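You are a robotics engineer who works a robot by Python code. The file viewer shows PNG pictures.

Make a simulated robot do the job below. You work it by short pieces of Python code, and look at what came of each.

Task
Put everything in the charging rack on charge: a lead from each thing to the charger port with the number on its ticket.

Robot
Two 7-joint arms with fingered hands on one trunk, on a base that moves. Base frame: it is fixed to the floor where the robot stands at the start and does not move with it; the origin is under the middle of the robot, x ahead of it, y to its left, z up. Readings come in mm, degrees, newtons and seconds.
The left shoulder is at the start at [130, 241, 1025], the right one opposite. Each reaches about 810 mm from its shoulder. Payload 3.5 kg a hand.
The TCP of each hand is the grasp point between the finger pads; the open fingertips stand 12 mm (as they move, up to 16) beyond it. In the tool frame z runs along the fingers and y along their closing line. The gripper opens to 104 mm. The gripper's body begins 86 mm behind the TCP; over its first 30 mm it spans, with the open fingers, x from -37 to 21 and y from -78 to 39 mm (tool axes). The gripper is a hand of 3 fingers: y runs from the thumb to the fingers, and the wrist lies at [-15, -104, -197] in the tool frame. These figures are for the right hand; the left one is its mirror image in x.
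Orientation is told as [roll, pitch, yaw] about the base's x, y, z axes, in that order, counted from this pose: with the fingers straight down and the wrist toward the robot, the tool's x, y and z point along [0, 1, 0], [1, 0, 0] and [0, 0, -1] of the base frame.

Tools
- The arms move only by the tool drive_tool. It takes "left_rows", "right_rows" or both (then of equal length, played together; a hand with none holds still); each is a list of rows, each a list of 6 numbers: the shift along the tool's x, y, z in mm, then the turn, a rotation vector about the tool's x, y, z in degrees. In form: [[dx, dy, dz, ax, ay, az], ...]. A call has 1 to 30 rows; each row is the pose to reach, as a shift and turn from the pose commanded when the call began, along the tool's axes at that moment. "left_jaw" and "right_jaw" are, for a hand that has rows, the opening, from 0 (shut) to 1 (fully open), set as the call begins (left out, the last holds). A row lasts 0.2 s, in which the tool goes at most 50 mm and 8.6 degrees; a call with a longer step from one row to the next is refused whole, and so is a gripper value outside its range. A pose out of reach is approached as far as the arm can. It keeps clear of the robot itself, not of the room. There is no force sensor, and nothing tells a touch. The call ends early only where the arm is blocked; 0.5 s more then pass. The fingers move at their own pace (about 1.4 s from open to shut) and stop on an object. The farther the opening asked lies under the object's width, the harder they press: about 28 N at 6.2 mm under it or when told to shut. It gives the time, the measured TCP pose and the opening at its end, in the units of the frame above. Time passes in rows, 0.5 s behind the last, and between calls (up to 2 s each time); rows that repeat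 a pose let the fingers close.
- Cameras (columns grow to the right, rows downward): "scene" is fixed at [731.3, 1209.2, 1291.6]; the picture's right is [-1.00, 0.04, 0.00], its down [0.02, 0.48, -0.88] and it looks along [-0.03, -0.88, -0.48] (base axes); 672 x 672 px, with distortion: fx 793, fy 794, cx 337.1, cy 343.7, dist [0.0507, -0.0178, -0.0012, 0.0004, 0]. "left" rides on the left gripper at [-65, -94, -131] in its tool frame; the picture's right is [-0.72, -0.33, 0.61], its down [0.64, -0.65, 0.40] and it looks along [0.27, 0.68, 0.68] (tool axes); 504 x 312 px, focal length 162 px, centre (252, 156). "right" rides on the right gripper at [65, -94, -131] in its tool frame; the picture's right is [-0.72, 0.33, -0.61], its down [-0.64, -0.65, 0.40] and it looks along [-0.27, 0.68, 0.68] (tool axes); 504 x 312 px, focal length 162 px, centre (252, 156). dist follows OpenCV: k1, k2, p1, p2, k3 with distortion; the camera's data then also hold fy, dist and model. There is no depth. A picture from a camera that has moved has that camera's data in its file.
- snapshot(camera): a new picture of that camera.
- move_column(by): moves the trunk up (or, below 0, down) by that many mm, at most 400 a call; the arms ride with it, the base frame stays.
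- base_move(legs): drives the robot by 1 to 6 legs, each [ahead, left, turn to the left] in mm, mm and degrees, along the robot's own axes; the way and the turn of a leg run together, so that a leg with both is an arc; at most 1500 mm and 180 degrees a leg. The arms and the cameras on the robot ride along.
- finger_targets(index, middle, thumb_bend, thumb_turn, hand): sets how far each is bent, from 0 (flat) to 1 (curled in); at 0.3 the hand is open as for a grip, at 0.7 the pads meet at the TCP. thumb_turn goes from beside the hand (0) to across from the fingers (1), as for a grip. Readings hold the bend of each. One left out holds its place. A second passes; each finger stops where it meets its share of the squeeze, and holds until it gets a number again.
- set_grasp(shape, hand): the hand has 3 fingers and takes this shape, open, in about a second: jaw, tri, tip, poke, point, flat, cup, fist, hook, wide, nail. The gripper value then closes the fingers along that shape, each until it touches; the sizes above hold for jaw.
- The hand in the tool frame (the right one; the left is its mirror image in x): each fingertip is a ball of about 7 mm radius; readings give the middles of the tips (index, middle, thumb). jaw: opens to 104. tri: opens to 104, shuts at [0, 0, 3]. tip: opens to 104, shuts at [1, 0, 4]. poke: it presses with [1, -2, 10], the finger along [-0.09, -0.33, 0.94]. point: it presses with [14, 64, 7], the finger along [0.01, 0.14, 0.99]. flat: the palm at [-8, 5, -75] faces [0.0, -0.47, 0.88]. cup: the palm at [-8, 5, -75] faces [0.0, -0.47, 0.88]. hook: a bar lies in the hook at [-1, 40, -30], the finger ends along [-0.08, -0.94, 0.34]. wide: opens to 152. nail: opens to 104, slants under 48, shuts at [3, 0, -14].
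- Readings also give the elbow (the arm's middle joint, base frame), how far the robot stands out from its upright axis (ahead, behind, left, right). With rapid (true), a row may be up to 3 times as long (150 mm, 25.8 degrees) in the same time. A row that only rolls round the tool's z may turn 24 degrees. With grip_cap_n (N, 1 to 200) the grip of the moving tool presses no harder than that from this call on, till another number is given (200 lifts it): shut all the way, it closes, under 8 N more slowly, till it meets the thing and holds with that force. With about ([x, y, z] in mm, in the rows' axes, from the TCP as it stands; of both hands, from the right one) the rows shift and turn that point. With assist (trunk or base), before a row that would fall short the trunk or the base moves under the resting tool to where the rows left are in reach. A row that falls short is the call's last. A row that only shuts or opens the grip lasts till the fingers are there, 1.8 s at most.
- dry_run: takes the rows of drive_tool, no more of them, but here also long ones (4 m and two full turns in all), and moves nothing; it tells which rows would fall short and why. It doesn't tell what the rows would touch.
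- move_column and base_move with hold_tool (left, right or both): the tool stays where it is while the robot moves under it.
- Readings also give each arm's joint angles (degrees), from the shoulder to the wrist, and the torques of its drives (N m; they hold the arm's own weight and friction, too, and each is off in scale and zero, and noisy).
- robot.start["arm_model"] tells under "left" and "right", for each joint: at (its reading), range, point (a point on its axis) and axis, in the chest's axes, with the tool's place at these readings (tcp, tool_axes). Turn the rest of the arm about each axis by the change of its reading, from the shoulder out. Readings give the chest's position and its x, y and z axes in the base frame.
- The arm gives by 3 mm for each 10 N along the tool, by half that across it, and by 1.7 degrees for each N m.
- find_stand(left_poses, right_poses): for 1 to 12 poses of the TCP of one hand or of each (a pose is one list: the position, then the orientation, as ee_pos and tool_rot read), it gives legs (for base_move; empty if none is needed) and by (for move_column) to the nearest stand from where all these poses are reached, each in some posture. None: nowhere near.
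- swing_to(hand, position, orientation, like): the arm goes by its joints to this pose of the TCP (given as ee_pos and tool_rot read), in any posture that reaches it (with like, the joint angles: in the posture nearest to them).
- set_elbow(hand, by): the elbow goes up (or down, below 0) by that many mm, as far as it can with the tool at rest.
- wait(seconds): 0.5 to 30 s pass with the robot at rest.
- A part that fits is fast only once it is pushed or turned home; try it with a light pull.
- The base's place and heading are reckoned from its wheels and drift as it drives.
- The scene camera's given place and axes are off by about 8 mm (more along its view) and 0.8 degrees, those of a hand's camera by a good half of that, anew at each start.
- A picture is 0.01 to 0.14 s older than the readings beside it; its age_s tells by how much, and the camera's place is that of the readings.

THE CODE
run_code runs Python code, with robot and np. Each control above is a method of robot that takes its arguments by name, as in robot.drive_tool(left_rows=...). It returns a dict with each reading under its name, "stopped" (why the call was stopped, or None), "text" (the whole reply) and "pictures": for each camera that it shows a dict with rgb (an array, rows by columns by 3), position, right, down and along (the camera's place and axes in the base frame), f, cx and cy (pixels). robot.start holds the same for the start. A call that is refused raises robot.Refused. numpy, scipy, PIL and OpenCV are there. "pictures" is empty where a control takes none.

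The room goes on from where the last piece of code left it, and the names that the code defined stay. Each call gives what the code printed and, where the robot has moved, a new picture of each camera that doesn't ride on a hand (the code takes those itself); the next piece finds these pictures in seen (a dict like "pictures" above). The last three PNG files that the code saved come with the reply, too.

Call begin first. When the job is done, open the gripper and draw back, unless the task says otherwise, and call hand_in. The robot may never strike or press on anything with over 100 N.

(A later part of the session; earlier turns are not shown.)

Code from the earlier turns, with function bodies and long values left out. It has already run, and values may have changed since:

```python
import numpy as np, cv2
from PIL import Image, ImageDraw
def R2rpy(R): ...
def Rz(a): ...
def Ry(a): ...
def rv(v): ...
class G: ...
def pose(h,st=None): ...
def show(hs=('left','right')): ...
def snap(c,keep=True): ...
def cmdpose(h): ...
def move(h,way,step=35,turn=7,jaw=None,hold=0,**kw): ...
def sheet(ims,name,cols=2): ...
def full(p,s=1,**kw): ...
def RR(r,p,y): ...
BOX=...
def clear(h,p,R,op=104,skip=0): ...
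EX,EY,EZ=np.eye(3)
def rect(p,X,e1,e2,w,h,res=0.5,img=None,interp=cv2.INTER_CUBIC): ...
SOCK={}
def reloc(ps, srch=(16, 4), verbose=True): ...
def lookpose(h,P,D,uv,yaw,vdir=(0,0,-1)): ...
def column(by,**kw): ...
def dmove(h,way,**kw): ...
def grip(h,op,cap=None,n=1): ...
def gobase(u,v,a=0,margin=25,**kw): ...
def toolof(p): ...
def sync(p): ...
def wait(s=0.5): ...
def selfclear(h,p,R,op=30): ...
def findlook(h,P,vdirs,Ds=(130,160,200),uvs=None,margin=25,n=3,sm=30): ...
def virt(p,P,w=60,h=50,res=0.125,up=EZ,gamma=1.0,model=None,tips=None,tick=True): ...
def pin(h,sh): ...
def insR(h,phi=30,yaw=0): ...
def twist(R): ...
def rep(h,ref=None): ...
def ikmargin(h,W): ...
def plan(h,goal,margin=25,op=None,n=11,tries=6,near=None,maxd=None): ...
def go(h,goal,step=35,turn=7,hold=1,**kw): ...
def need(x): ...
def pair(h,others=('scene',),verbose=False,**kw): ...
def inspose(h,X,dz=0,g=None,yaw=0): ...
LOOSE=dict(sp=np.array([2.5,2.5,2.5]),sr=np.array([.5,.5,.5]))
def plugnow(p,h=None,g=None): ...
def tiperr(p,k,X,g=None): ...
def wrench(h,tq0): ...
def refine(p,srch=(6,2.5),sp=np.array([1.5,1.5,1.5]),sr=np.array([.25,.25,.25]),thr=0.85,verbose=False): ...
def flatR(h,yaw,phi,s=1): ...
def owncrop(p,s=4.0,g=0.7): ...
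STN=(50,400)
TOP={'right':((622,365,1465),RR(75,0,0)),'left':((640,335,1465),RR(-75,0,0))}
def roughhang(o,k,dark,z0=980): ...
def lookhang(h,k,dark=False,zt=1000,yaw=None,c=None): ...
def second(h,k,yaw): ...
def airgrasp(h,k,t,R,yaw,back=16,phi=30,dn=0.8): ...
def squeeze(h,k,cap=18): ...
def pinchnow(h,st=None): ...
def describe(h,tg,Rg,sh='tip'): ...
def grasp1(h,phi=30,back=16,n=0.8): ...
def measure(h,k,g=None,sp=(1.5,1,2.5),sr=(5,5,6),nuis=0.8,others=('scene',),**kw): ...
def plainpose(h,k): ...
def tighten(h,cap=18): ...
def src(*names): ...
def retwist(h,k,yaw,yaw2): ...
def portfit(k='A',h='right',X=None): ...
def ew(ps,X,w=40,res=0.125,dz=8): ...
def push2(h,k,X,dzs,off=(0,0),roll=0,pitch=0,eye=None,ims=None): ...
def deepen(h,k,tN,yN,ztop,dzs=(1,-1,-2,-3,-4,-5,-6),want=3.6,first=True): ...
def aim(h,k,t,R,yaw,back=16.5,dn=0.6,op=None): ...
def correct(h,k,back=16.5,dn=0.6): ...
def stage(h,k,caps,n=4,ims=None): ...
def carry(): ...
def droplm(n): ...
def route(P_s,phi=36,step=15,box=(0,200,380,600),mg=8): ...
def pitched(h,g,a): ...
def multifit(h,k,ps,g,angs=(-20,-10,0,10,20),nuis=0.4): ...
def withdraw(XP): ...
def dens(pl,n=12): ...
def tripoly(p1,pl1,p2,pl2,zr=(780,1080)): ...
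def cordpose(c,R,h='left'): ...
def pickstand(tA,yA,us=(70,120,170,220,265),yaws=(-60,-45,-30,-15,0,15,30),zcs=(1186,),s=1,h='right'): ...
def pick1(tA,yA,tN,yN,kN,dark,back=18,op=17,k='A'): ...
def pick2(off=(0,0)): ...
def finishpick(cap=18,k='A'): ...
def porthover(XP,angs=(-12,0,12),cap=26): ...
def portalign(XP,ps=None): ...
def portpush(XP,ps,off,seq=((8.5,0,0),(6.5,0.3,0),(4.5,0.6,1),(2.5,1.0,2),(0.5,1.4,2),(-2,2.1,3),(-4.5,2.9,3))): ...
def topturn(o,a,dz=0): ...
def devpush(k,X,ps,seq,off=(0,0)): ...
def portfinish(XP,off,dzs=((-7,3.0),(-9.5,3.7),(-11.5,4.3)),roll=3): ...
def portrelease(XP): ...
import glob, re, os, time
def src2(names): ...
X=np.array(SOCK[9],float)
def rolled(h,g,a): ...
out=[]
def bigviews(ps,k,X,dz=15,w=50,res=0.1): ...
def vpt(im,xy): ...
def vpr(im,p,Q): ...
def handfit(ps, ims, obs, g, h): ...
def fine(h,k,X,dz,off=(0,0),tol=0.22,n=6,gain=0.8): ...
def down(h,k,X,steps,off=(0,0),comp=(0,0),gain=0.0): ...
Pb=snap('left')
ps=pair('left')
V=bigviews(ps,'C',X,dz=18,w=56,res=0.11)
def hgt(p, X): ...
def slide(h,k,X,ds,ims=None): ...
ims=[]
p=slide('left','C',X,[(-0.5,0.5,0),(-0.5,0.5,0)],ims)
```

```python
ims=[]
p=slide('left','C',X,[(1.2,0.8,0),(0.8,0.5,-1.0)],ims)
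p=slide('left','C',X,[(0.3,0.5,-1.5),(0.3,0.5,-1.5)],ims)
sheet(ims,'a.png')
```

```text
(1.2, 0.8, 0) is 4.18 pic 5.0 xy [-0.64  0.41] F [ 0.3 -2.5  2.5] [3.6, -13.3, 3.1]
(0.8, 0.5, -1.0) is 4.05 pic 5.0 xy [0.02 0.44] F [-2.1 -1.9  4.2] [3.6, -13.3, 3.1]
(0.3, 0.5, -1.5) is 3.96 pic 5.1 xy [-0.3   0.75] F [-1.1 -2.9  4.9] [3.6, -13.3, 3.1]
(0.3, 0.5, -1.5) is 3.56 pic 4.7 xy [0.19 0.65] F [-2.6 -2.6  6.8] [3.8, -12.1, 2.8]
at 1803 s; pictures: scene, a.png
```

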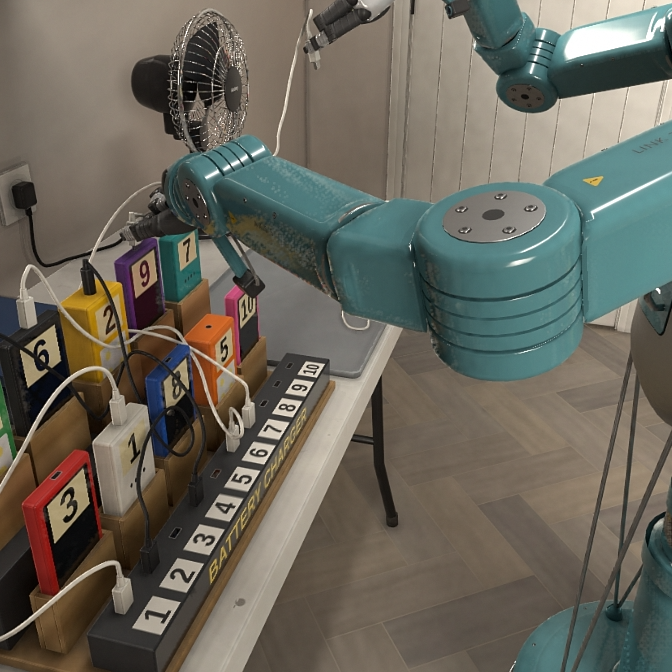

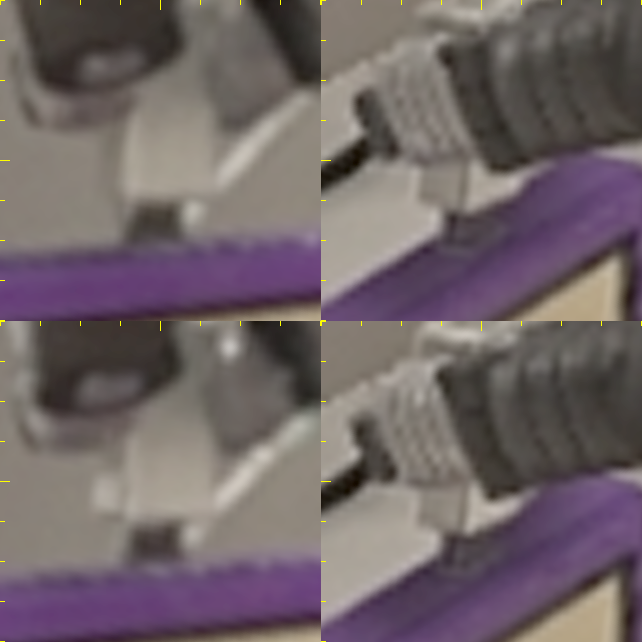

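```python
ims=[]
p=slide('left','C',X,[(-1.0,-0.5,0)])
grip('left',0,cap=24,n=4); rep('left')
p=slide('left','C',X,[(0,0,-0.1),(0.1,0.3,-1.5)],ims)
p=slide('left','C',X,[(0.1,0.4,-1.5)],ims)
sheet(ims,'a.png')
```

```text
(-1.0, -0.5, 0) is 3.33 pic 4.8 xy [-0.89  0.22] F [-0.6 -2.8  5.9] [4.7, -12.1, 3.0]
left  op 0.2 [-1.2, 7.5, 4.7] [5.5, -10.5, 2.8]
(0, 0, -0.1) is 2.28 pic 4.7 xy [-1.36 -0.54] F [-2.8 -3.2  5.9] [5.5, -10.5, 2.8]
(0.1, 0.3, -1.5) is 1.62 pic 4.7 xy [-0.55 -1.13] F [-4.  -3.1  6.8] [7.6, -10.5, 2.2]
(0.1, 0.4, -1.5) is -0.20 pic 4.4 xy [-0.84 -1.72] F [-2.  -5.   6.6] [7.8, -9.4, 1.4]
at 1807 s; pictures: scene, a.png
```

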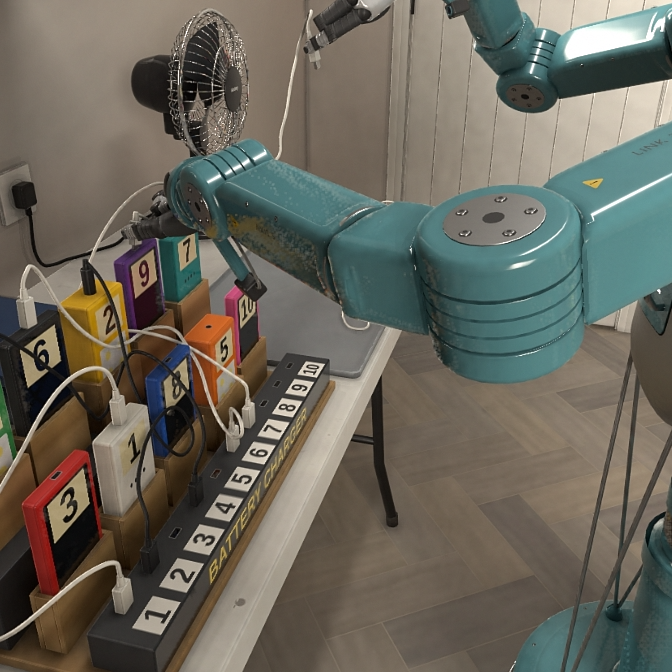

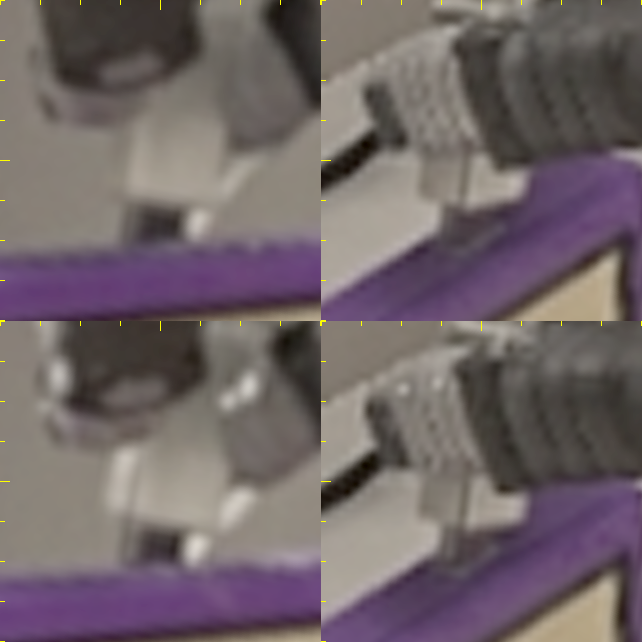

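```python
ims=[]
p=slide('left','C',X,[(-0.3,-1.0,3),(-0.2,-1.0,3)])
grip('left',0,cap=14,n=2)
p=slide('left','C',X,[(0,0,2.5),(0,0,2.5),(0,0,3)],ims)
c,Rc=cmdpose('left'); need(move('left',(c+[0,0,14],Rc),step=5,hold=2)); rep('left')
ps=pair('left'); V=bigviews(ps,'C',X,dz=30,w=66,res=0.13); sheet(V,'a.png'); sheet(ims,'b.png')
```

```text
(-0.3, -1.0, 3) is -0.21 pic 4.4 xy [-0.77 -1.85] F [-2.9 -3.3  5.2] [7.8, -9.4, 1.4]
(-0.2, -1.0, 3) is 0.52 pic 4.2 xy [-0.87 -1.88] F [-2.  -2.4  1.5] [7.8, -9.4, 1.4]
(0, 0, 2.5) is 2.95 pic 5.0 xy [-0.63 -1.39] F [-2.3 -1.2  1.2] [5.8, -12.9, 3.3]
(0, 0, 2.5) is 6.98 pic 9.2 xy [0.16 2.73] F [ 1.  -0.6 -0.5] [6.7, -14.0, 2.9]
(0, 0, 3) is 10.17 pic 1.1 xy [0.14 2.69] F [ 0.9 -0.5 -0.5] [6.7, -14.0, 2.9]
left  op 0.2 [-3.1, 5.6, 5.2] [6.7, -14.0, 2.9]
at 1814 s; pictures: scene, a.png, b.png
```

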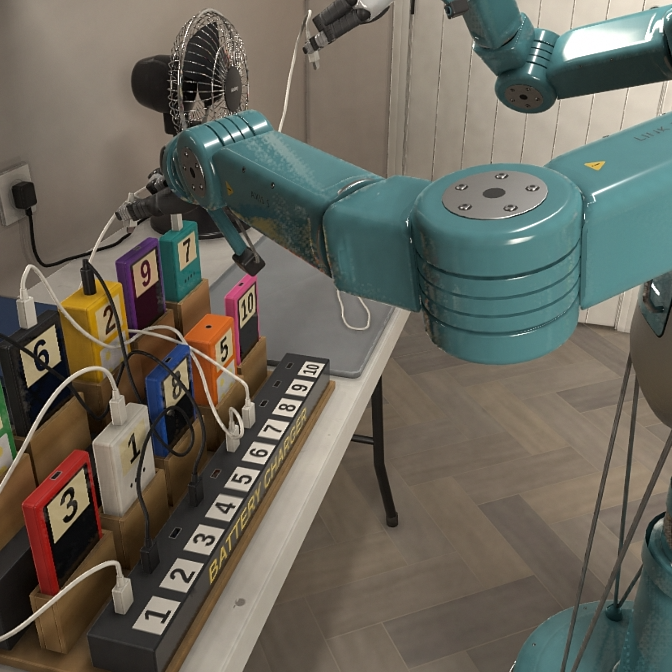

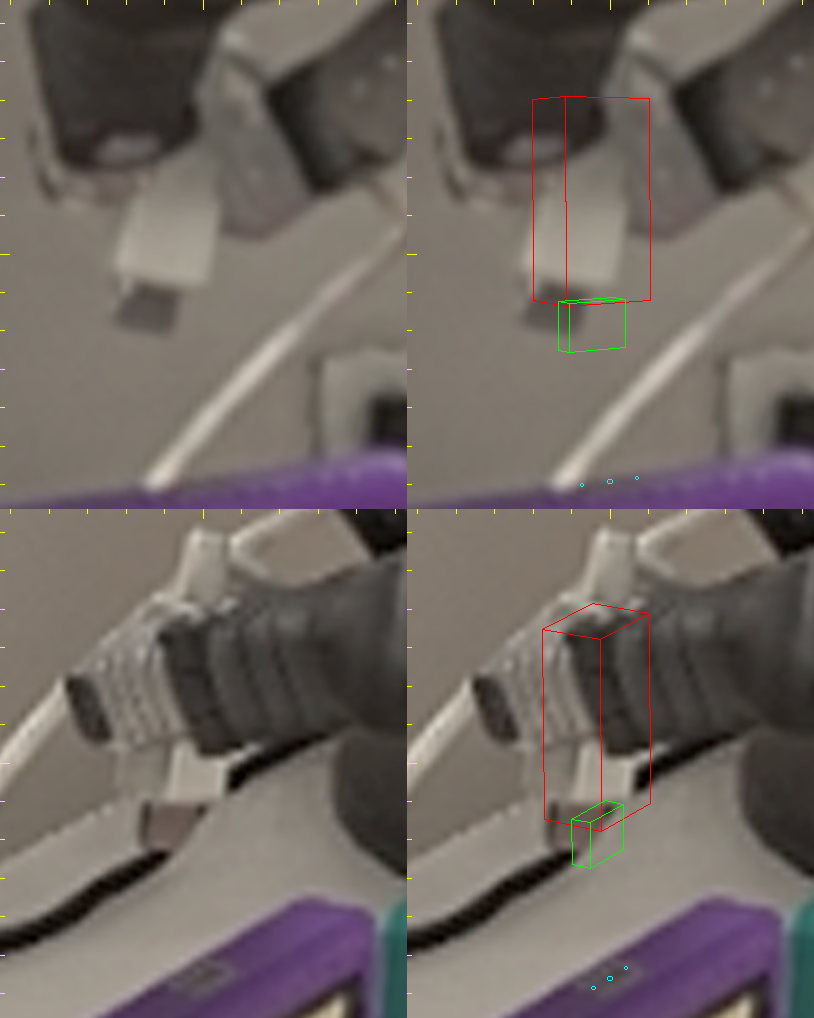

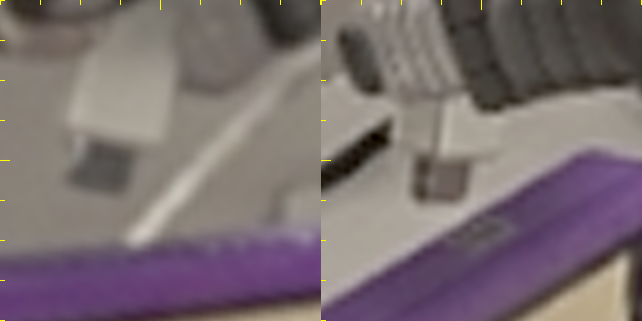

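```python
c,Rc=cmdpose('left'); need(move('left',(c+[-20,0,60],Rc),step=15))
need(go('left',((609,584,1180),insR('left',42,0)),step=25))
need(go('right',((607,306,1172),insR('right',40,0)),step=25))
column(45,hold_tool='both'); need(gobase(*STN,0)); reloc([snap('left'),snap('right')]); show()
def uncarry():
    need(go('right',((610,210,1200),Ry(-25)@flatR('right',150,30)),step=30))
    need(go('right',((650,210,1290),Rz(30)@RR(25,0,0)),step=30))
    need(go('left',((610,450,1120),insR('left',38,0)),step=25))
    need(go('right',((640,300,1420),Rz(10)@RR(58,0,0)),step=25))
    need(go('right',((622,363,1487),TOP['right'][1]),step=25)); rep('left'); rep('right')
uncarry()
```

```text
left dx [-0.72  1.33 -0.8   0.02  0.05  0.12] lm 8/9 med 0.12
right dx [ 0.16  4.29  0.16  0.04 -0.01 -0.23] lm 4/4 med 0.03
left [ 587.3  487.4 1180.2] rpy [ 48.2  -0.3 -90.1] open 0.2 q [99, 46, -74, 115, 73, -53, -30]
right [ 585.3  210.4 1172.6] rpy [-50.1  -0.1  90. ] open 6.0 q [62, 43, -25, 117, 72, -76, -56]
base [ 40.4 399.   -0.4] chest [  87.  399. 1228.] t 1824.8
left  op 0.2 [-3.6, 4.4, 4.5] [8.3, -13.9, 2.7]
right  op 6.2 [0.9, 9.5, 3.2] [1.0, -12.6, 3.2]
at 1839 s; pictures: scene
```

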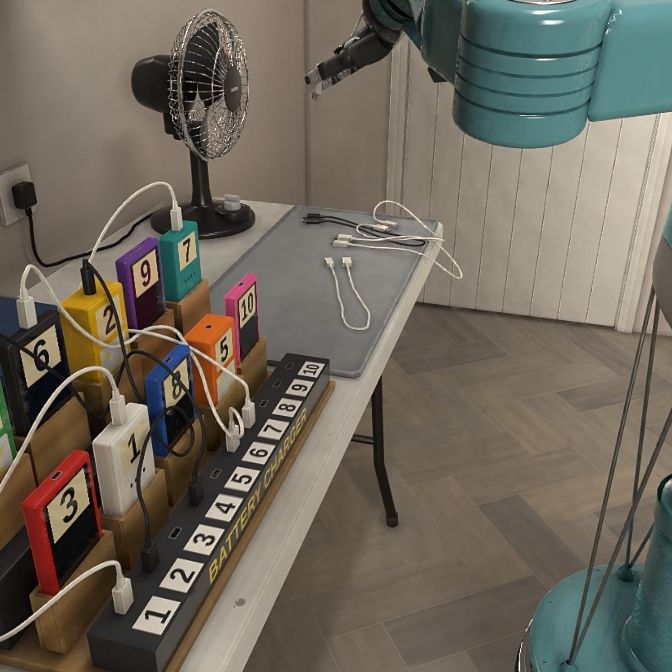

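```python
print(STN, pose('right')[0].round(1))
Xh=np.array([601.8,346,982.1]); R_=insR('left',30,0); pp=Xh+[0,0,16+6]-R_@pinchnow('left')
need(go('left',(pp,R_),step=15,hold=2)); pa=snap('left')
grip('left',30,cap=200,n=6); need(move('left',[(pp+[-30,0,5],R_),(pp+[-70,0,40],R_)],step=15)); wait(3); rep('left'); rep('right')
t,R,tw=lookhang('left','C',False,yaw=32)
sheet(G.ims,'a.png')
```

```text
(50, 400) [ 620.5  362.2 1487.2]
left  op 29.5 [0.1, 23.2, 4.0] [0.4, -23.1, 3.6]
right  op 9.6 [1.7, 10.5, 3.9] [1.3, -12.4, 2.7]
hang [615.5 300.1 979.1] [0.67]
settled after 2
left dx [ 0.11 -0.85 -0.92 -0.06  0.2  -0.15] lm 3/4 med 0.09
hang [602.3 349.8 993.2] [0.73 0.85]
[(9.7, -62), (5.0, -10), (9.1, 35), (9.5, 65)]
t [602.4 348.9 979.9] axis [ 0.02 -0.02 -1.  ] twist -9.6 sd [0.4 0.7 1.  2.4 1.  1. ] nuis [-0.1  0.1]
twist -10
at 1855 s; pictures: scene, a.png
```

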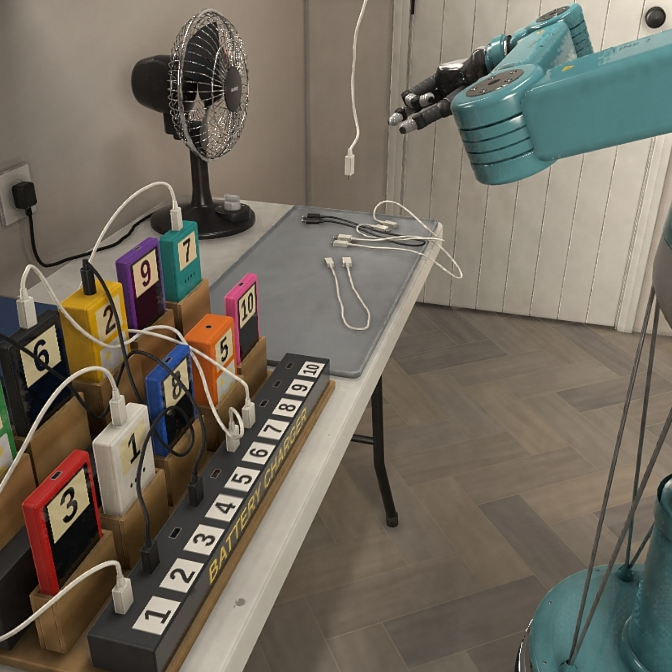

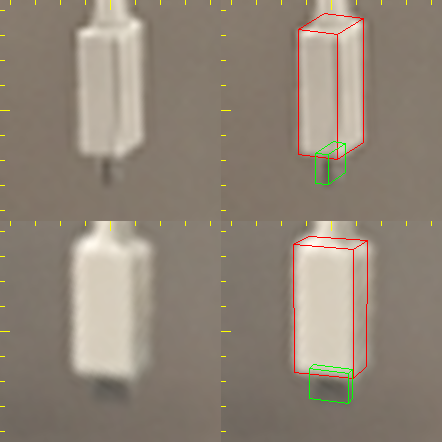

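```python
src2(['lookpose','findlook','go','airview','grasppose','toolR','pin','pinchnow'])
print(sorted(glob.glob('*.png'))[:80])
```

```text
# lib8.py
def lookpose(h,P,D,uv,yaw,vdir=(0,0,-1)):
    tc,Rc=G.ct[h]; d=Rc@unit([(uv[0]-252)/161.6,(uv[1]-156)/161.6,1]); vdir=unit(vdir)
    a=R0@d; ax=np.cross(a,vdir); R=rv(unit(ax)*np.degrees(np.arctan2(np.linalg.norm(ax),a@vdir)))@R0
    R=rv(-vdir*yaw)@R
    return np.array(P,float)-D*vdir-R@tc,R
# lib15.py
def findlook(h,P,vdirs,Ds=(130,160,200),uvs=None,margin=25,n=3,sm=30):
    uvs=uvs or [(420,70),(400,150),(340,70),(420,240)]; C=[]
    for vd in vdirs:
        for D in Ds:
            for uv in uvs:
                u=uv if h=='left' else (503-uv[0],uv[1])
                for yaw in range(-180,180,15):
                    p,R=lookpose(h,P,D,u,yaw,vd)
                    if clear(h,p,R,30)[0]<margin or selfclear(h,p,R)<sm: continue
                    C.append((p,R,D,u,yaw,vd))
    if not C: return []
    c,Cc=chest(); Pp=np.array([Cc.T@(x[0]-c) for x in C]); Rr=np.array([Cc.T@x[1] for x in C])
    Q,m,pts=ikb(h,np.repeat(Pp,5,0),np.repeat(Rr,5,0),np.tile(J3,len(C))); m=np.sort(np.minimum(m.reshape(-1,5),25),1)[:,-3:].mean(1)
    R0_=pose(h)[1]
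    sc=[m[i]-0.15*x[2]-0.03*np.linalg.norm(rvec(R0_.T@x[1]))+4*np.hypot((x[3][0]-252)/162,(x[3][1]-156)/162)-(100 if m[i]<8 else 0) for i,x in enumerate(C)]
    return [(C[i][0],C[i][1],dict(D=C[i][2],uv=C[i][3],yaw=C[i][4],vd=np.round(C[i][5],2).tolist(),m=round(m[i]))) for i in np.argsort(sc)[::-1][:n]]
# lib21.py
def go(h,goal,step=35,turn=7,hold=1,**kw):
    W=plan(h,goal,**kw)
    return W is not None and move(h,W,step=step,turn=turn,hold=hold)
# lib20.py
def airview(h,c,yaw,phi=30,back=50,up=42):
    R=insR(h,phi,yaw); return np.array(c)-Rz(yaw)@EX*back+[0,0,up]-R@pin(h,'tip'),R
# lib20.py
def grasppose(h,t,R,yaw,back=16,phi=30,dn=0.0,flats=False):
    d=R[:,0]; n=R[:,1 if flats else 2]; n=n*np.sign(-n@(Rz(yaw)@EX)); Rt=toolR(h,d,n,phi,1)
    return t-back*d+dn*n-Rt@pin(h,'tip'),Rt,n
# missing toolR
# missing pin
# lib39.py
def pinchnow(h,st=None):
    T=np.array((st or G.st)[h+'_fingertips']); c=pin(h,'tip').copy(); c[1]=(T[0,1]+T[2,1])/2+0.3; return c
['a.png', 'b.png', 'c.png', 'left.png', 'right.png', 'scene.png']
at 1855 s; pictures: none, as the robot has not moved
```

```python
t0=time.time()
print(BOX)
L9=findlook('left',X,[(0,0,-1),(0.25,0,-1),(0.25,-0.2,-1)],Ds=(70,90,110),margin=18)
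for x in L9: print(x[0].round(),R2rpy(x[1]).round(),x[2])
print(time.time()-t0)
```

```text
{'table': ((533, -165, 690), (1135, 1060, 741)), 'charger': ((574, 525, 740), (637, 1003, 790)), 'front': ((657, 530, 740), (695, 995, 903)), 'back': ((722, 525, 740), (790, 995, 977)), 'cash': ((810, 515, 740), (1050, 800, 850)), 'fan': ((890, -165, 740), (1130, 115, 1155)), 'plug1': ((660, 845, 780), (740, 1080, 965)), 'port1': ((614, 961, 780), (690, 1080, 865)), 'port6': ((610, 725, 780), (660, 790, 860)), 'plug4': ((735, 900, 960), (770, 975, 1040)), 'port4': ((610, 800, 780), (660, 845, 920)), 'plug6': ((715, 800, 960), (772, 875, 1040)), 'plug2': ((740, 730, 960), (775, 775, 1040)), 'port2': ((610, 800, 780), (665, 935, 935)), 'plug7': ((740, 540, 960), (775, 585, 1040)), 'port7': ((610, 685, 780), (665, 725, 880))}
[635. 588. 949.] [ 27.  38. 143.] {'D': 110, 'uv': (420, 70), 'yaw': 135, 'vd': [0.25, 0.0, -1.0], 'm': 21}
[638. 659. 927.] [ 12.  34. 121.] {'D': 110, 'uv': (400, 150), 'yaw': 120, 'vd': [0.25, -0.2, -1.0], 'm': 23}
[642. 628. 934.] [ 18.  35. 138.] {'D': 110, 'uv': (400, 150), 'yaw': 135, 'vd': [0.25, -0.2, -1.0], 'm': 22}
0.6924552917480469
at 1855 s; pictures: none, as the robot has not moved
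```

```python
c=t-R[:,0]*13; G.keep=[(c,c+[0,0,430],25)]
pl,Rl=L9[0][:2]; pl=pl+[0,0,12]
need(go('left',((560,520,1100),insR('left',50,40)),margin=25))
W=plan('left',(pl,Rl),margin=18); print(W is not None and [(w[0].round(),R2rpy(w[1]).round()) for w in W])
```

```text
[(array([ 592.,  544., 1084.]), array([ 34.,  -2., -33.])), (array([ 615.,  565., 1066.]), array([ 28.,  -2., -16.])), (array([ 628.,  580., 1047.]), array([22.,  0.,  1.])), (array([ 633.,  591., 1028.]), array([17.,  4., 17.])), (array([ 632.,  597., 1010.]), array([13.,  9., 34.])), (array([628., 598., 994.]), array([11., 14., 50.])), (array([622., 596., 981.]), array([10., 20., 67.])), (array([617., 592., 972.]), array([11., 26., 84.])), (array([616., 589., 965.]), array([ 15.,  32., 102.])), (array([622., 587., 962.]), array([ 20.,  36., 122.])), (array([635., 588., 961.]), array([ 27.,  38., 143.]))]
at 1858 s; pictures: scene
```

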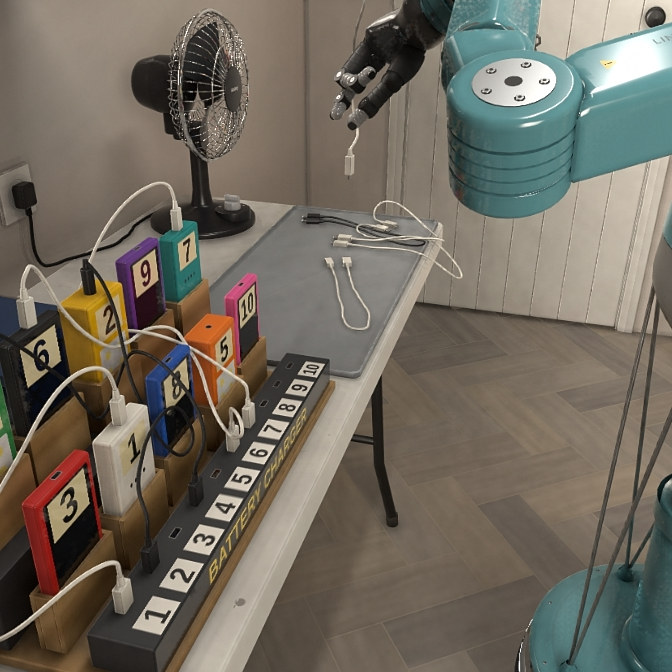

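```python
need(go('left',(pl+[0,0,60],Rl),margin=25,step=30)); need(dmove('left',(pl,Rl),step=20,hold=2,margin=15))
P9=snap('left'); refine(P9,**LOOSE); print(P9.get('nlm'),P9['position'].round())
src2(['top'])
def socktop(P,X,w=30,res=0.075):
    o,m=rect(P,np.array(X,float),-EY,-EX,w,w,res); im=Image.fromarray((255*(o/255.)**0.7).astype(np.uint8)); dr=ImageDraw.Draw(im); n=m.shape[0]
    for a in(-1.3,1.3):
        for b in(-4.2,4.2): dr.point([n//2+b/res,n//2+a/res],fill=(0,255,255)); dr.ellipse([n//2+b/res-1,n//2+a/res-1,n//2+b/res+1,n//2+a/res+1],outline=(0,255,255))
    return im
sheet([socktop(P9,SOCK[9]),socktop(P9,SOCK[9],80,0.2),socktop(P9,SOCK[8]),socktop(P9,SOCK[10])],'a.png'); full(P9,2).save('b.png')
```

```text
plan: dry fails [25. 25. 25. 23. 21. 20. 19. 18. 18. 20. 22.] left hand would fall short: row 10, 11 (row 10: joint 7 at its end (1 is at the shoulder); short by 1.0 mm and 42.0 degrees; another posture of the arm reaches the last pose; with assist the robot looks for a place from which the 
Traceback (most recent call last):
  File "code303", line 1, in <module>
    need(go('left',(pl+[0,0,60],Rl),margin=25,step=30)); need(dmove('left',(pl,Rl),step=20,hold=2,margin=15))
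    ~~~~^^^^^^^^^^^^^^^^^^^^^^^^^^^^^^^^^^^^^^^^^^^^^^^
RuntimeError: step failed
at 1858 s; pictures: scene
```

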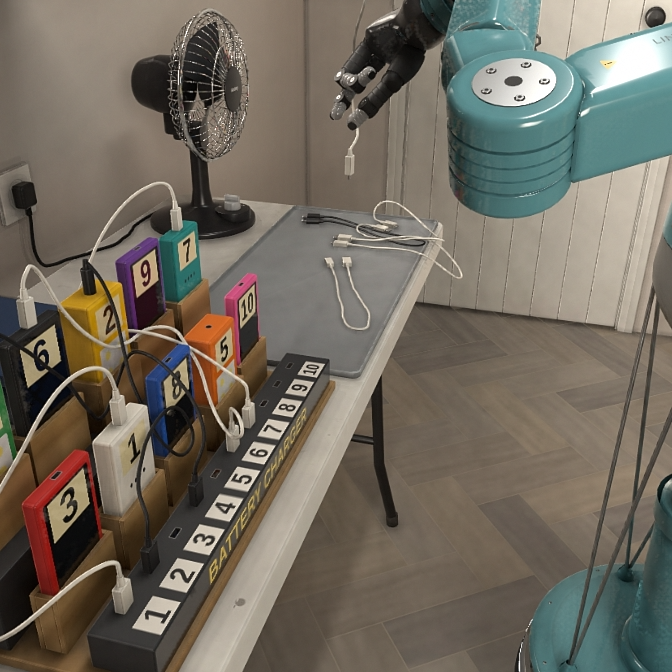

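```python
C=[]
for vd in [(0,0,-1),(0.3,0,-1),(0.3,-0.3,-1),(0.5,0,-1)]:
  for D in (100,115,130,150):
    for uv in [(420,70),(400,150),(340,70),(420,240),(440,150)]:
      for yaw in range(-90,91,15):
        p_,R_=lookpose('left',X,D,uv,yaw,vd)
        if clear('left',p_,R_,30)[0]<22 or selfclear('left',p_,R_)<30: continue
        C.append((D/(1+((uv[0]-252)**2+(uv[1]-156)**2)/162**2)**0.75,D,uv,yaw,vd,p_,R_))
C.sort(key=lambda c:c[0]); print(len(C)); good=[]
for c_ in C[:60]:
    m=ikmargin('left',[(c_[5],c_[6])])[0]
    if m>12: good.append(c_); print(round(c_[0]),c_[1:5],c_[5].round(),R2rpy(c_[6]).round(),round(m))
    if len(good)>7: break
```

```text
354
60 (115, (420, 70), 90, (0.3, 0, -1)) [615. 695. 943.] [18. 29. 95.] 17
at 1858 s; pictures: none, as the robot has not moved
```

```python
pl,Rl=good[0][5]+np.array([-3,0,18]),good[0][6]
def socktop(P,X,w=30,res=0.075):
    o,m=rect(P,np.array(X,float),-EY,-EX,w,w,res); im=Image.fromarray((255*(o/255.)**0.7).astype(np.uint8)); dr=ImageDraw.Draw(im); n=m.shape[0]
    for a in(-1.3,1.3):
        for b in(-4.2,4.2): dr.ellipse([n//2+b/res-1,n//2+a/res-1,n//2+b/res+1,n//2+a/res+1],outline=(0,255,255))
    return im
need(go('left',(pl+[0,0,70],Rl),margin=25,step=30)); need(dmove('left',(pl,Rl),step=20,hold=2,margin=15))
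P9=snap('left'); refine(P9,**LOOSE); print(P9.get('nlm'),P9['position'].round())
sheet([socktop(P9,SOCK[9]),socktop(P9,SOCK[9],80,0.2),socktop(P9,SOCK[8]),socktop(P9,SOCK[10])],'a.png'); full(P9,2).save('b.png')
```

```text
13 [ 716.  669. 1103.]
at 1866 s; pictures: scene, a.png, b.png
```

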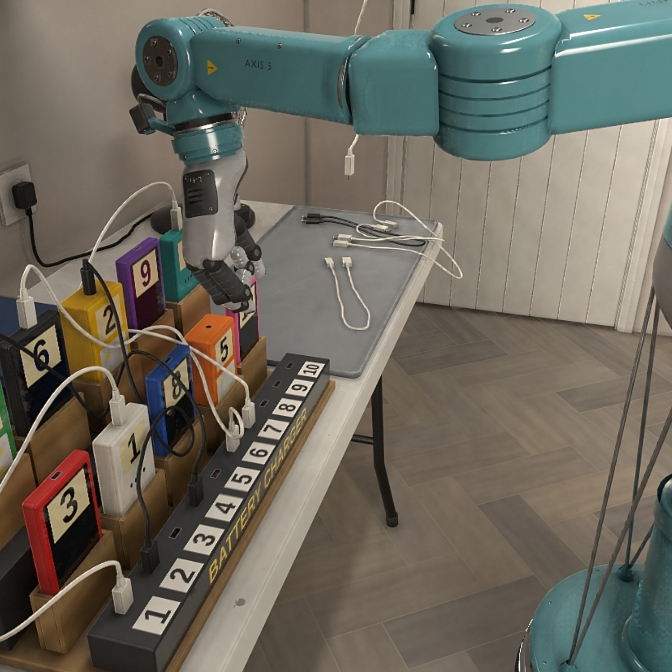

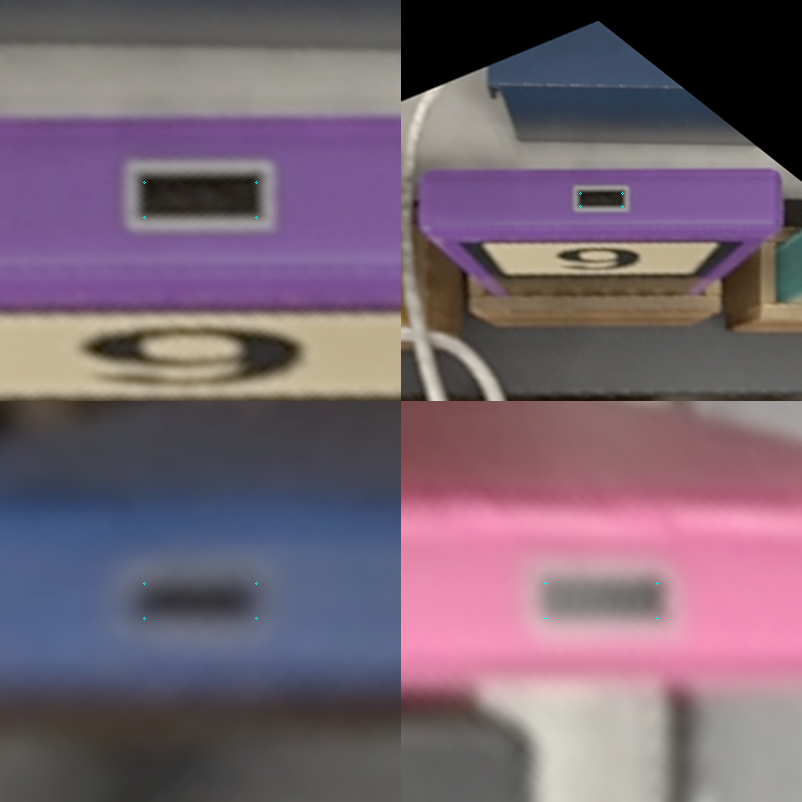

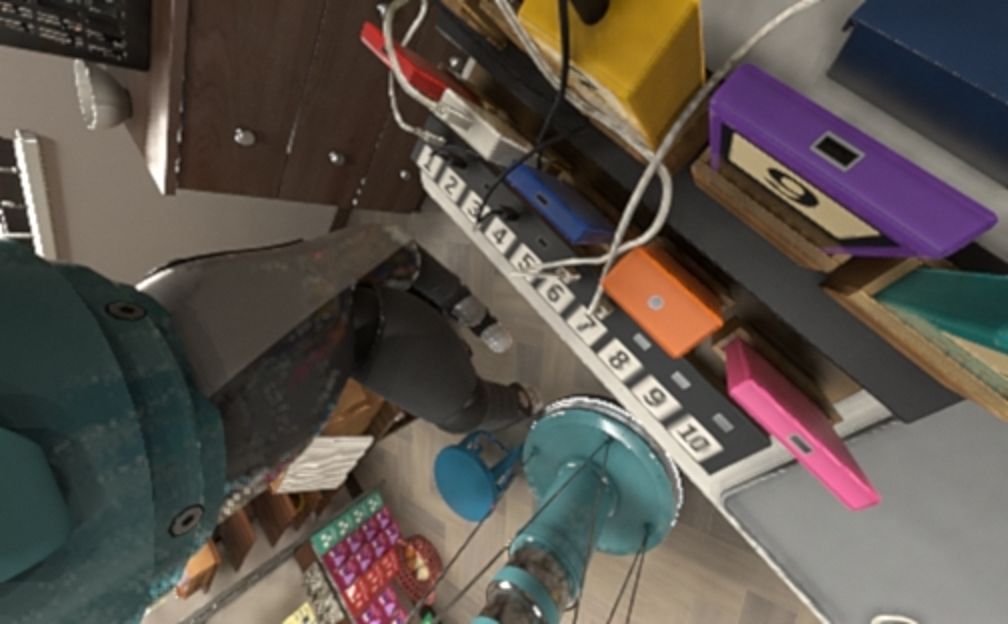

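```python
SOCK[9]=np.array([752.35,666.95,974.7]); X=np.array(SOCK[9])
need(dmove('left',(pl+[0,0,90],Rl),step=25,margin=15))
need(go('left',((550,520,1110),insR('left',50,40)),margin=25,step=30))
reloc([snap('left')])
t,R,tw=lookhang('left','C',False,yaw=32,c=np.array([602.3,349,993.])); i1=G.ims
t,R=second('left','C',yaw=0)
sheet(i1+G.ims,'a.png')
```

```text
left dx [ 0.49 -1.43 -0.66 -0.06 -0.02  0.02] lm 15/16 med 0.15
settled after 2
left dx [-0.05 -0.07 -0.9   0.02  0.2  -0.08] lm 5/5 med 0.13
hang [602.3 349.  993. ] [0.76 0.84]
[(9.4, -61), (5.2, -9), (8.6, 36), (9.5, 64)]
t [602.5 348.4 980. ] axis [ 0.02 -0.01 -1.  ] twist -8.9 sd [0.4 0.7 1.  2.  1.  1. ] nuis [-0.1 -0.1]
twist -9
fit C dx [-1.9 -0.5 -0.5 -0.1 -0.3  0.  -0.8 -1.5 -0.5  0.6] sd [0.44 0.45 1.21 1.87 0.86 0.83] [0.082, 0.064, 0.039]
t [603.  348.8 981.9] axis [ 0.01 -0.01 -1.  ] twist -9
at 1883 s; pictures: scene, a.png
```

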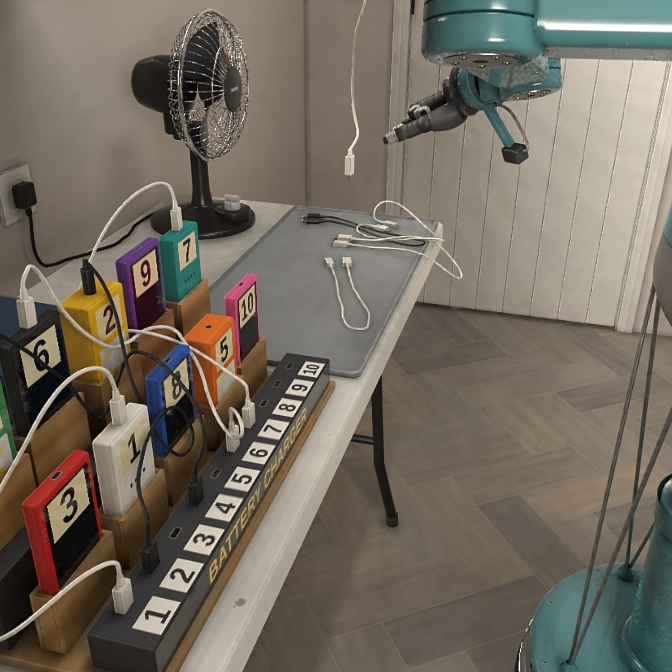

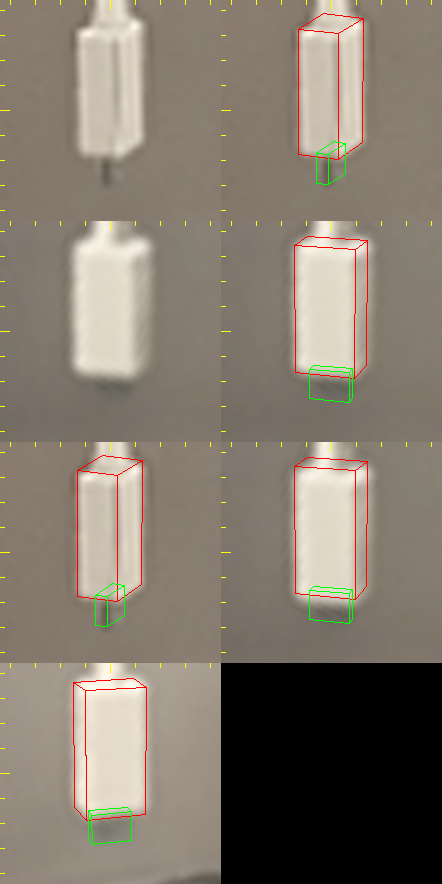

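```python
g=aim('left','C',t,R,-9,back=16.5,dn=2.0)
correct('left','C',back=16.5,dn=2.0)
i1=G.ims
G.g['left']=grasp1('left',30,16.5,2.5); plainpose('left','C'); G.ims=[]
ps=measure('left','C',sp=(1.5,1,2.5),sr=(8,6,6)); rep('left')
sheet(i1+G.ims+[owncrop(ps[0],2.75)],'a.png')
```

```text
fit C dx [-0.8  0.1  0.7  2.5  0.8  0.4 -0.2 -0.7] sd [0.44 0.8  1.08 2.74 2.19 1.92] [0.159, 0.11]
left pinch(back,w,n) [15.8  0.1  1.1] rot(tw,pitch,yaw) [2.5 0.8 0.4] tip [-19.9  -0.   17.2]
shift [-0.9  0.3  0.7]
left  op 4.0 [-0.1, 9.6, 5.1] [0.4, -14.5, 4.8]
fit C dx [ 0.7 -0.2 -1.8  1.2 -0.1  0.9] sd [0.5  0.65 1.18 5.13 3.72 3.82] [0.124]
left pinch(back,w,n) [17.2  0.5  3.9] rot(tw,pitch,yaw) [ 1.2 -0.1  0.9] tip [-20.   -2.2  20. ]
fit C dx [ 0.5 -0.3 -0.7 -0.5  0.4  0.9 -0.1 -0.2] sd [0.54 0.66 0.86 6.   1.33 3.61] [0.041, 0.131]
left pinch(back,w,n) [17.   1.5  3.1] rot(tw,pitch,yaw) [-0.5  0.4  0.9] tip [-20.1  -2.4  19.4]
left  op 4.0 [-0.1, 9.6, 5.1] [-0.5, -12.7, 3.8]
at 1890 s; pictures: scene, a.png
```

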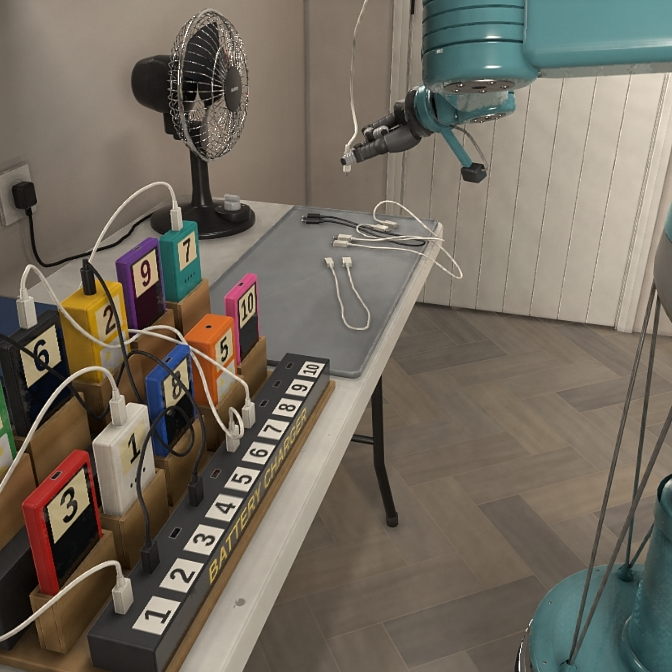

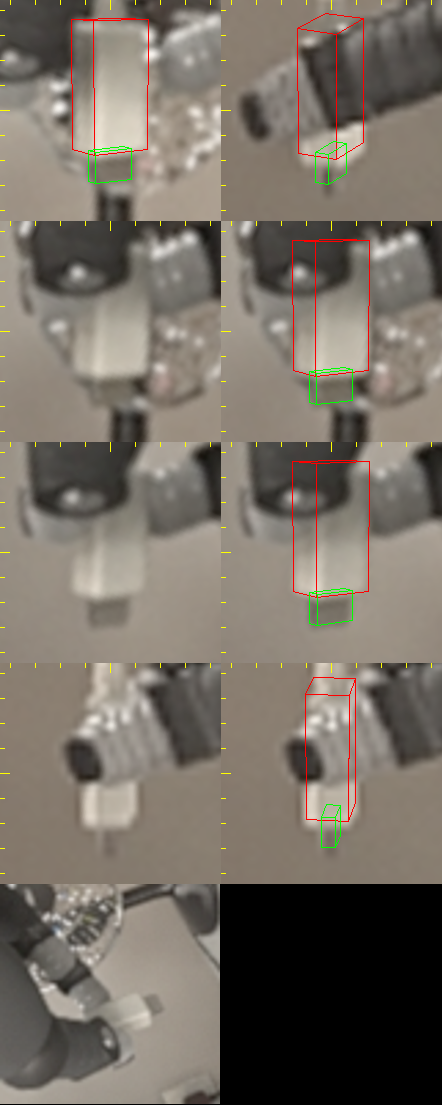

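```python
grip('left',0,cap=8,n=3); grip('left',0,cap=13,n=4); wait(1); rep('left'); G.ims=[]
ps=measure('left','C',sp=(1.5,1,2.5),sr=(4,5,5))
def twistcal(h,k,yaws=(-22,-14,-6,22,30,38)):
    t_,R_=pose(h); tg,Rg=G.g[h]; Xc=t_+R_@tg; out=[]; ims=[]
    for y in yaws:
        need(dmove(h,inspose(h,Xc,0,yaw=y),step=15,turn=8,hold=2)); S=snap('scene'); a,B=S['tool_'+h]; c=a+B@tg; Rp=B@Rg
        d=c-S['position']; az=np.degrees(np.arctan2(d[0],-d[1])); ya=(twist(Rp)+90)%180-90
        im=virt(S,c+[0,0,2.5],30,24,0.1,tick=False); A=np.asarray(im.convert('L'),float); ims.append(im)
        out.append((ya-az,A))
    return out,ims
out,ims=twistcal('left','C'); print([round(o[0],1) for o in out]); sheet(ims,'a.png'); rep('left')
```

```text
left  op 0.0 [-1.8, 7.3, 5.4] [10.4, -9.8, 2.0]
fit C dx [-0.5  0.3 -1.1  0.1  1.6 -1.9  0.3 -0.1] sd [0.94 0.88 1.02 3.71 2.57 3.57] [0.128, 0.144]
left pinch(back,w,n) [16.7  0.9  3.7] rot(tw,pitch,yaw) [-0.4  2.1 -1. ] tip [-19.   -2.3  20.3]
Traceback (most recent call last):
  File "code308", line 11, in <module>
    out,ims=twistcal('left','C'); print([round(o[0],1) for o in out]); sheet(ims,'a.png'); rep('left')
            ~~~~~~~~^^^^^^^^^^^^
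  File "code308", line 6, in twistcal
    need(dmove(h,inspose(h,Xc,0,yaw=y),step=15,turn=8,hold=2)); S=snap('scene'); a,B=S['tool_'+h]; c=a+B@tg; Rp=B@Rg
                                                                                     ~^^^^^^^^^^^
KeyError: 'tool_left'
at 1895 s; pictures: scene
```

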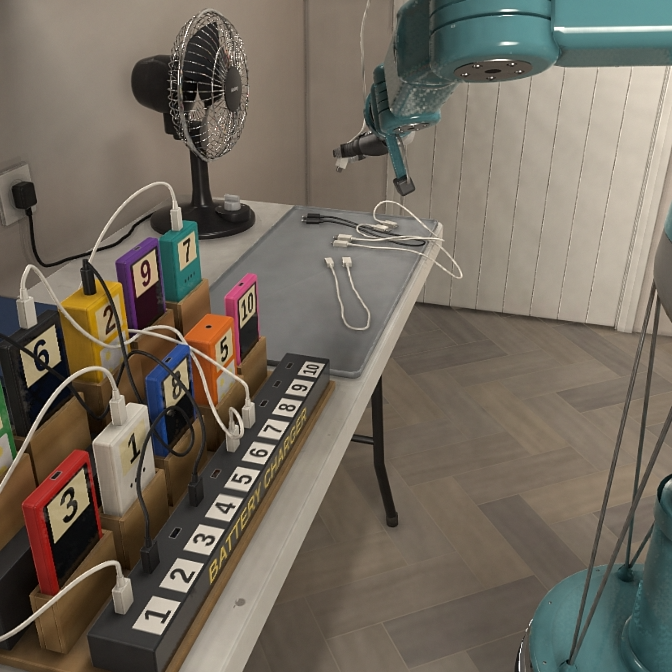

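```python
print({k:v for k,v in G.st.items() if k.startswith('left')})
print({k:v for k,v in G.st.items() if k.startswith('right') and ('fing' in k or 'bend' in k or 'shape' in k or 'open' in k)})
src2(['grip','shape'])
P=snap('left'); S=snap('scene'); a,B=pose('left'); c=a+B@pinchnow('left')
sheet([virt(P,c,70,70,0.175,gamma=0.7),virt(S,c,70,70,0.175,gamma=0.7),virt(ps[0],c,70,70,0.175,gamma=0.7),virt(ps[1],c,70,70,0.175,gamma=0.7)],'a.png')
```

```text
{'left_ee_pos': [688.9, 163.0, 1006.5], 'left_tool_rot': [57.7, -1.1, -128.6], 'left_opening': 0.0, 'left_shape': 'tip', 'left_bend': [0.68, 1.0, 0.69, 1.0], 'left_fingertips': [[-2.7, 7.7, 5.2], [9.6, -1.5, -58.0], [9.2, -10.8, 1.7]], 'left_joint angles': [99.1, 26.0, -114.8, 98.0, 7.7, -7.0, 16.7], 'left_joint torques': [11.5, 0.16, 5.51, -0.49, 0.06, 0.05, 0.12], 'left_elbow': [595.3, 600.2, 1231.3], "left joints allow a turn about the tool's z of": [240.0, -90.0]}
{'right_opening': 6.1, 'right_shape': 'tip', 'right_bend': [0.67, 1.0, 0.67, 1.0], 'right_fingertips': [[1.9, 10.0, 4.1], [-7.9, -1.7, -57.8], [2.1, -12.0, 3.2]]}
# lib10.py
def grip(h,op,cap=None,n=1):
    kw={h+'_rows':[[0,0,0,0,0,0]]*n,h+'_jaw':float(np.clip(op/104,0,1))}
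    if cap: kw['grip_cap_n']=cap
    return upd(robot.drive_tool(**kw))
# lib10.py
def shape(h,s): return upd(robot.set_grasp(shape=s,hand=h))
at 1895 s; pictures: a.png
```

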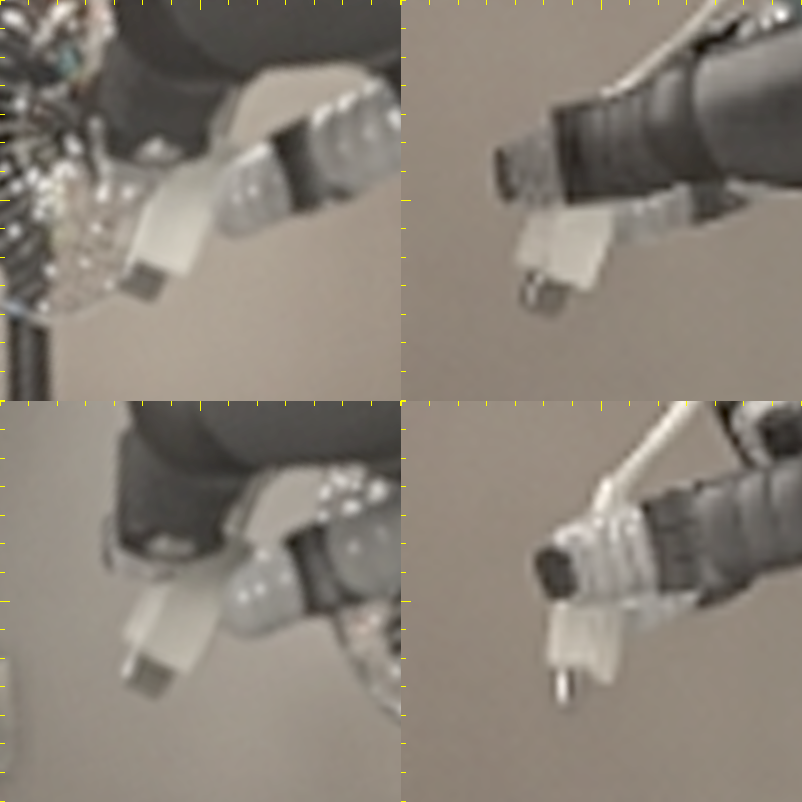

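```python
def letgo(h='left',Xh=None,yaw=-9):
    Xh=G.hang[0] if Xh is None else Xh
    R_=insR(h,30,yaw); pp=Xh+[0,0,16+3]-R_@pin(h,'tip')
    need(dmove(h,(pp,R_),step=15,hold=2)); grip(h,28,cap=200,n=6); n=-Rz(yaw)@EX
    need(move(h,[(pp+n*30+[0,0,5],R_),(pp+n*60+[0,0,40],R_)],step=15)); wait(3)
def ramp(h,caps,ims,w=1.0):
    for cp in caps:
        grip(h,0,cap=cp,n=3); wait(w); P=snap(h); a,B=toolof(P); T=G.st[h+'_fingertips']
        print(cp,'op',G.st[h+'_opening'],T[0],T[2],G.st[h+'_bend']); ims.append(virt(P,a+B@pin(h,'tip')+[0,0,-6],50,50,0.2,gamma=0.7))
        if T[2][0]-T[0][0]>6: break
letgo()
t,R,tw=lookhang('left','C',False,yaw=25,c=np.array([602.3,349,993.])); t,R=second('left','C',yaw=0)
g=aim('left','C',t,R,tw,back=15,dn=0.5); correct('left','C',back=15,dn=0.5)
ims=[]; ramp('left',[4,6,8,10,13,16,18,18],ims); sheet(ims,'a.png')
```

```text
settled after 2
left dx [-0.16 -0.16 -0.24  0.06  0.12 -0.01] lm 1/2 med 0.30
hang [605.3 353.  990. ] [0.81 0.83]
[(9.1, -54), (10.0, -4), (5.4, 19), (8.1, 60)]
t [605.  354.6 977.9] axis [-0.02  0.2  -0.98] twist 18.9 sd [0.5 0.5 1.3 1.3 0.8 0.9] nuis [-0.3  0.2]
twist 19
fit C dx [-1.9  0.4  0.4  0.4 -0.  -0.3  0.1 -1.6 -1.3 -0.2] sd [0.5  1.03 0.99 1.38 0.76 0.86] [0.078, 0.062, 0.048]
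t [604.8 353.7 979.7] axis [-0.02  0.2  -0.98] twist 19
fit C dx [-1.  -0.3 -0.7 -0.8  0.3  0.4 -0.1 -0.2] sd [0.39 0.62 0.89 2.11 0.87 1.71] [0.068, 0.086]
left pinch(back,w,n) [14.   0.4  1.1] rot(tw,pitch,yaw) [-0.8  0.3  0.4] tip [-18.5  -0.9  16.2]
shift [0.5 0.4 1.1]
left  op 8.5 [-0.1, 9.7, 5.4] [0.3, -14.4, 3.0]
fit C dx [ 0.5 -0.  -0.7 -1.9 -0.1 -0. ] sd [0.56 0.65 1.14 5.11 3.68 4.24] [0.06]
left pinch(back,w,n) [15.5 -0.   1.3] rot(tw,pitch,yaw) [-1.9 -0.1 -0. ] tip [-19.8  -2.1  16.8]
4 op 8.5 [-0.1, 9.7, 5.4] [0.3, -14.4, 3.0] [0.66, 0.98, 0.64, 1.0]
6 op 9.7 [-1.1, 9.1, 3.8] [0.3, -14.4, 3.0] [0.67, 1.0, 0.65, 1.0]
8 op 8.0 [-2.1, 10.6, 3.7] [-1.0, -12.9, 2.9] [0.67, 1.0, 0.65, 1.0]
10 op 8.3 [-1.3, 9.1, 4.5] [-1.0, -12.9, 2.9] [0.67, 1.0, 0.65, 1.0]
13 op 8.6 [-1.3, 9.1, 4.5] [-1.0, -12.9, 2.9] [0.68, 1.0, 0.65, 1.0]
16 op 7.3 [-1.3, 9.1, 4.5] [0.1, -13.1, 3.0] [0.68, 1.0, 0.66, 1.0]
18 op 7.6 [-1.3, 9.1, 4.5] [-1.5, -13.4, 2.3] [0.67, 1.0, 0.65, 1.0]
18 op 7.6 [-1.3, 9.1, 4.5] [-1.5, -13.4, 2.3] [0.67, 1.0, 0.65, 1.0]
at 1931 s; pictures: scene, a.png
```

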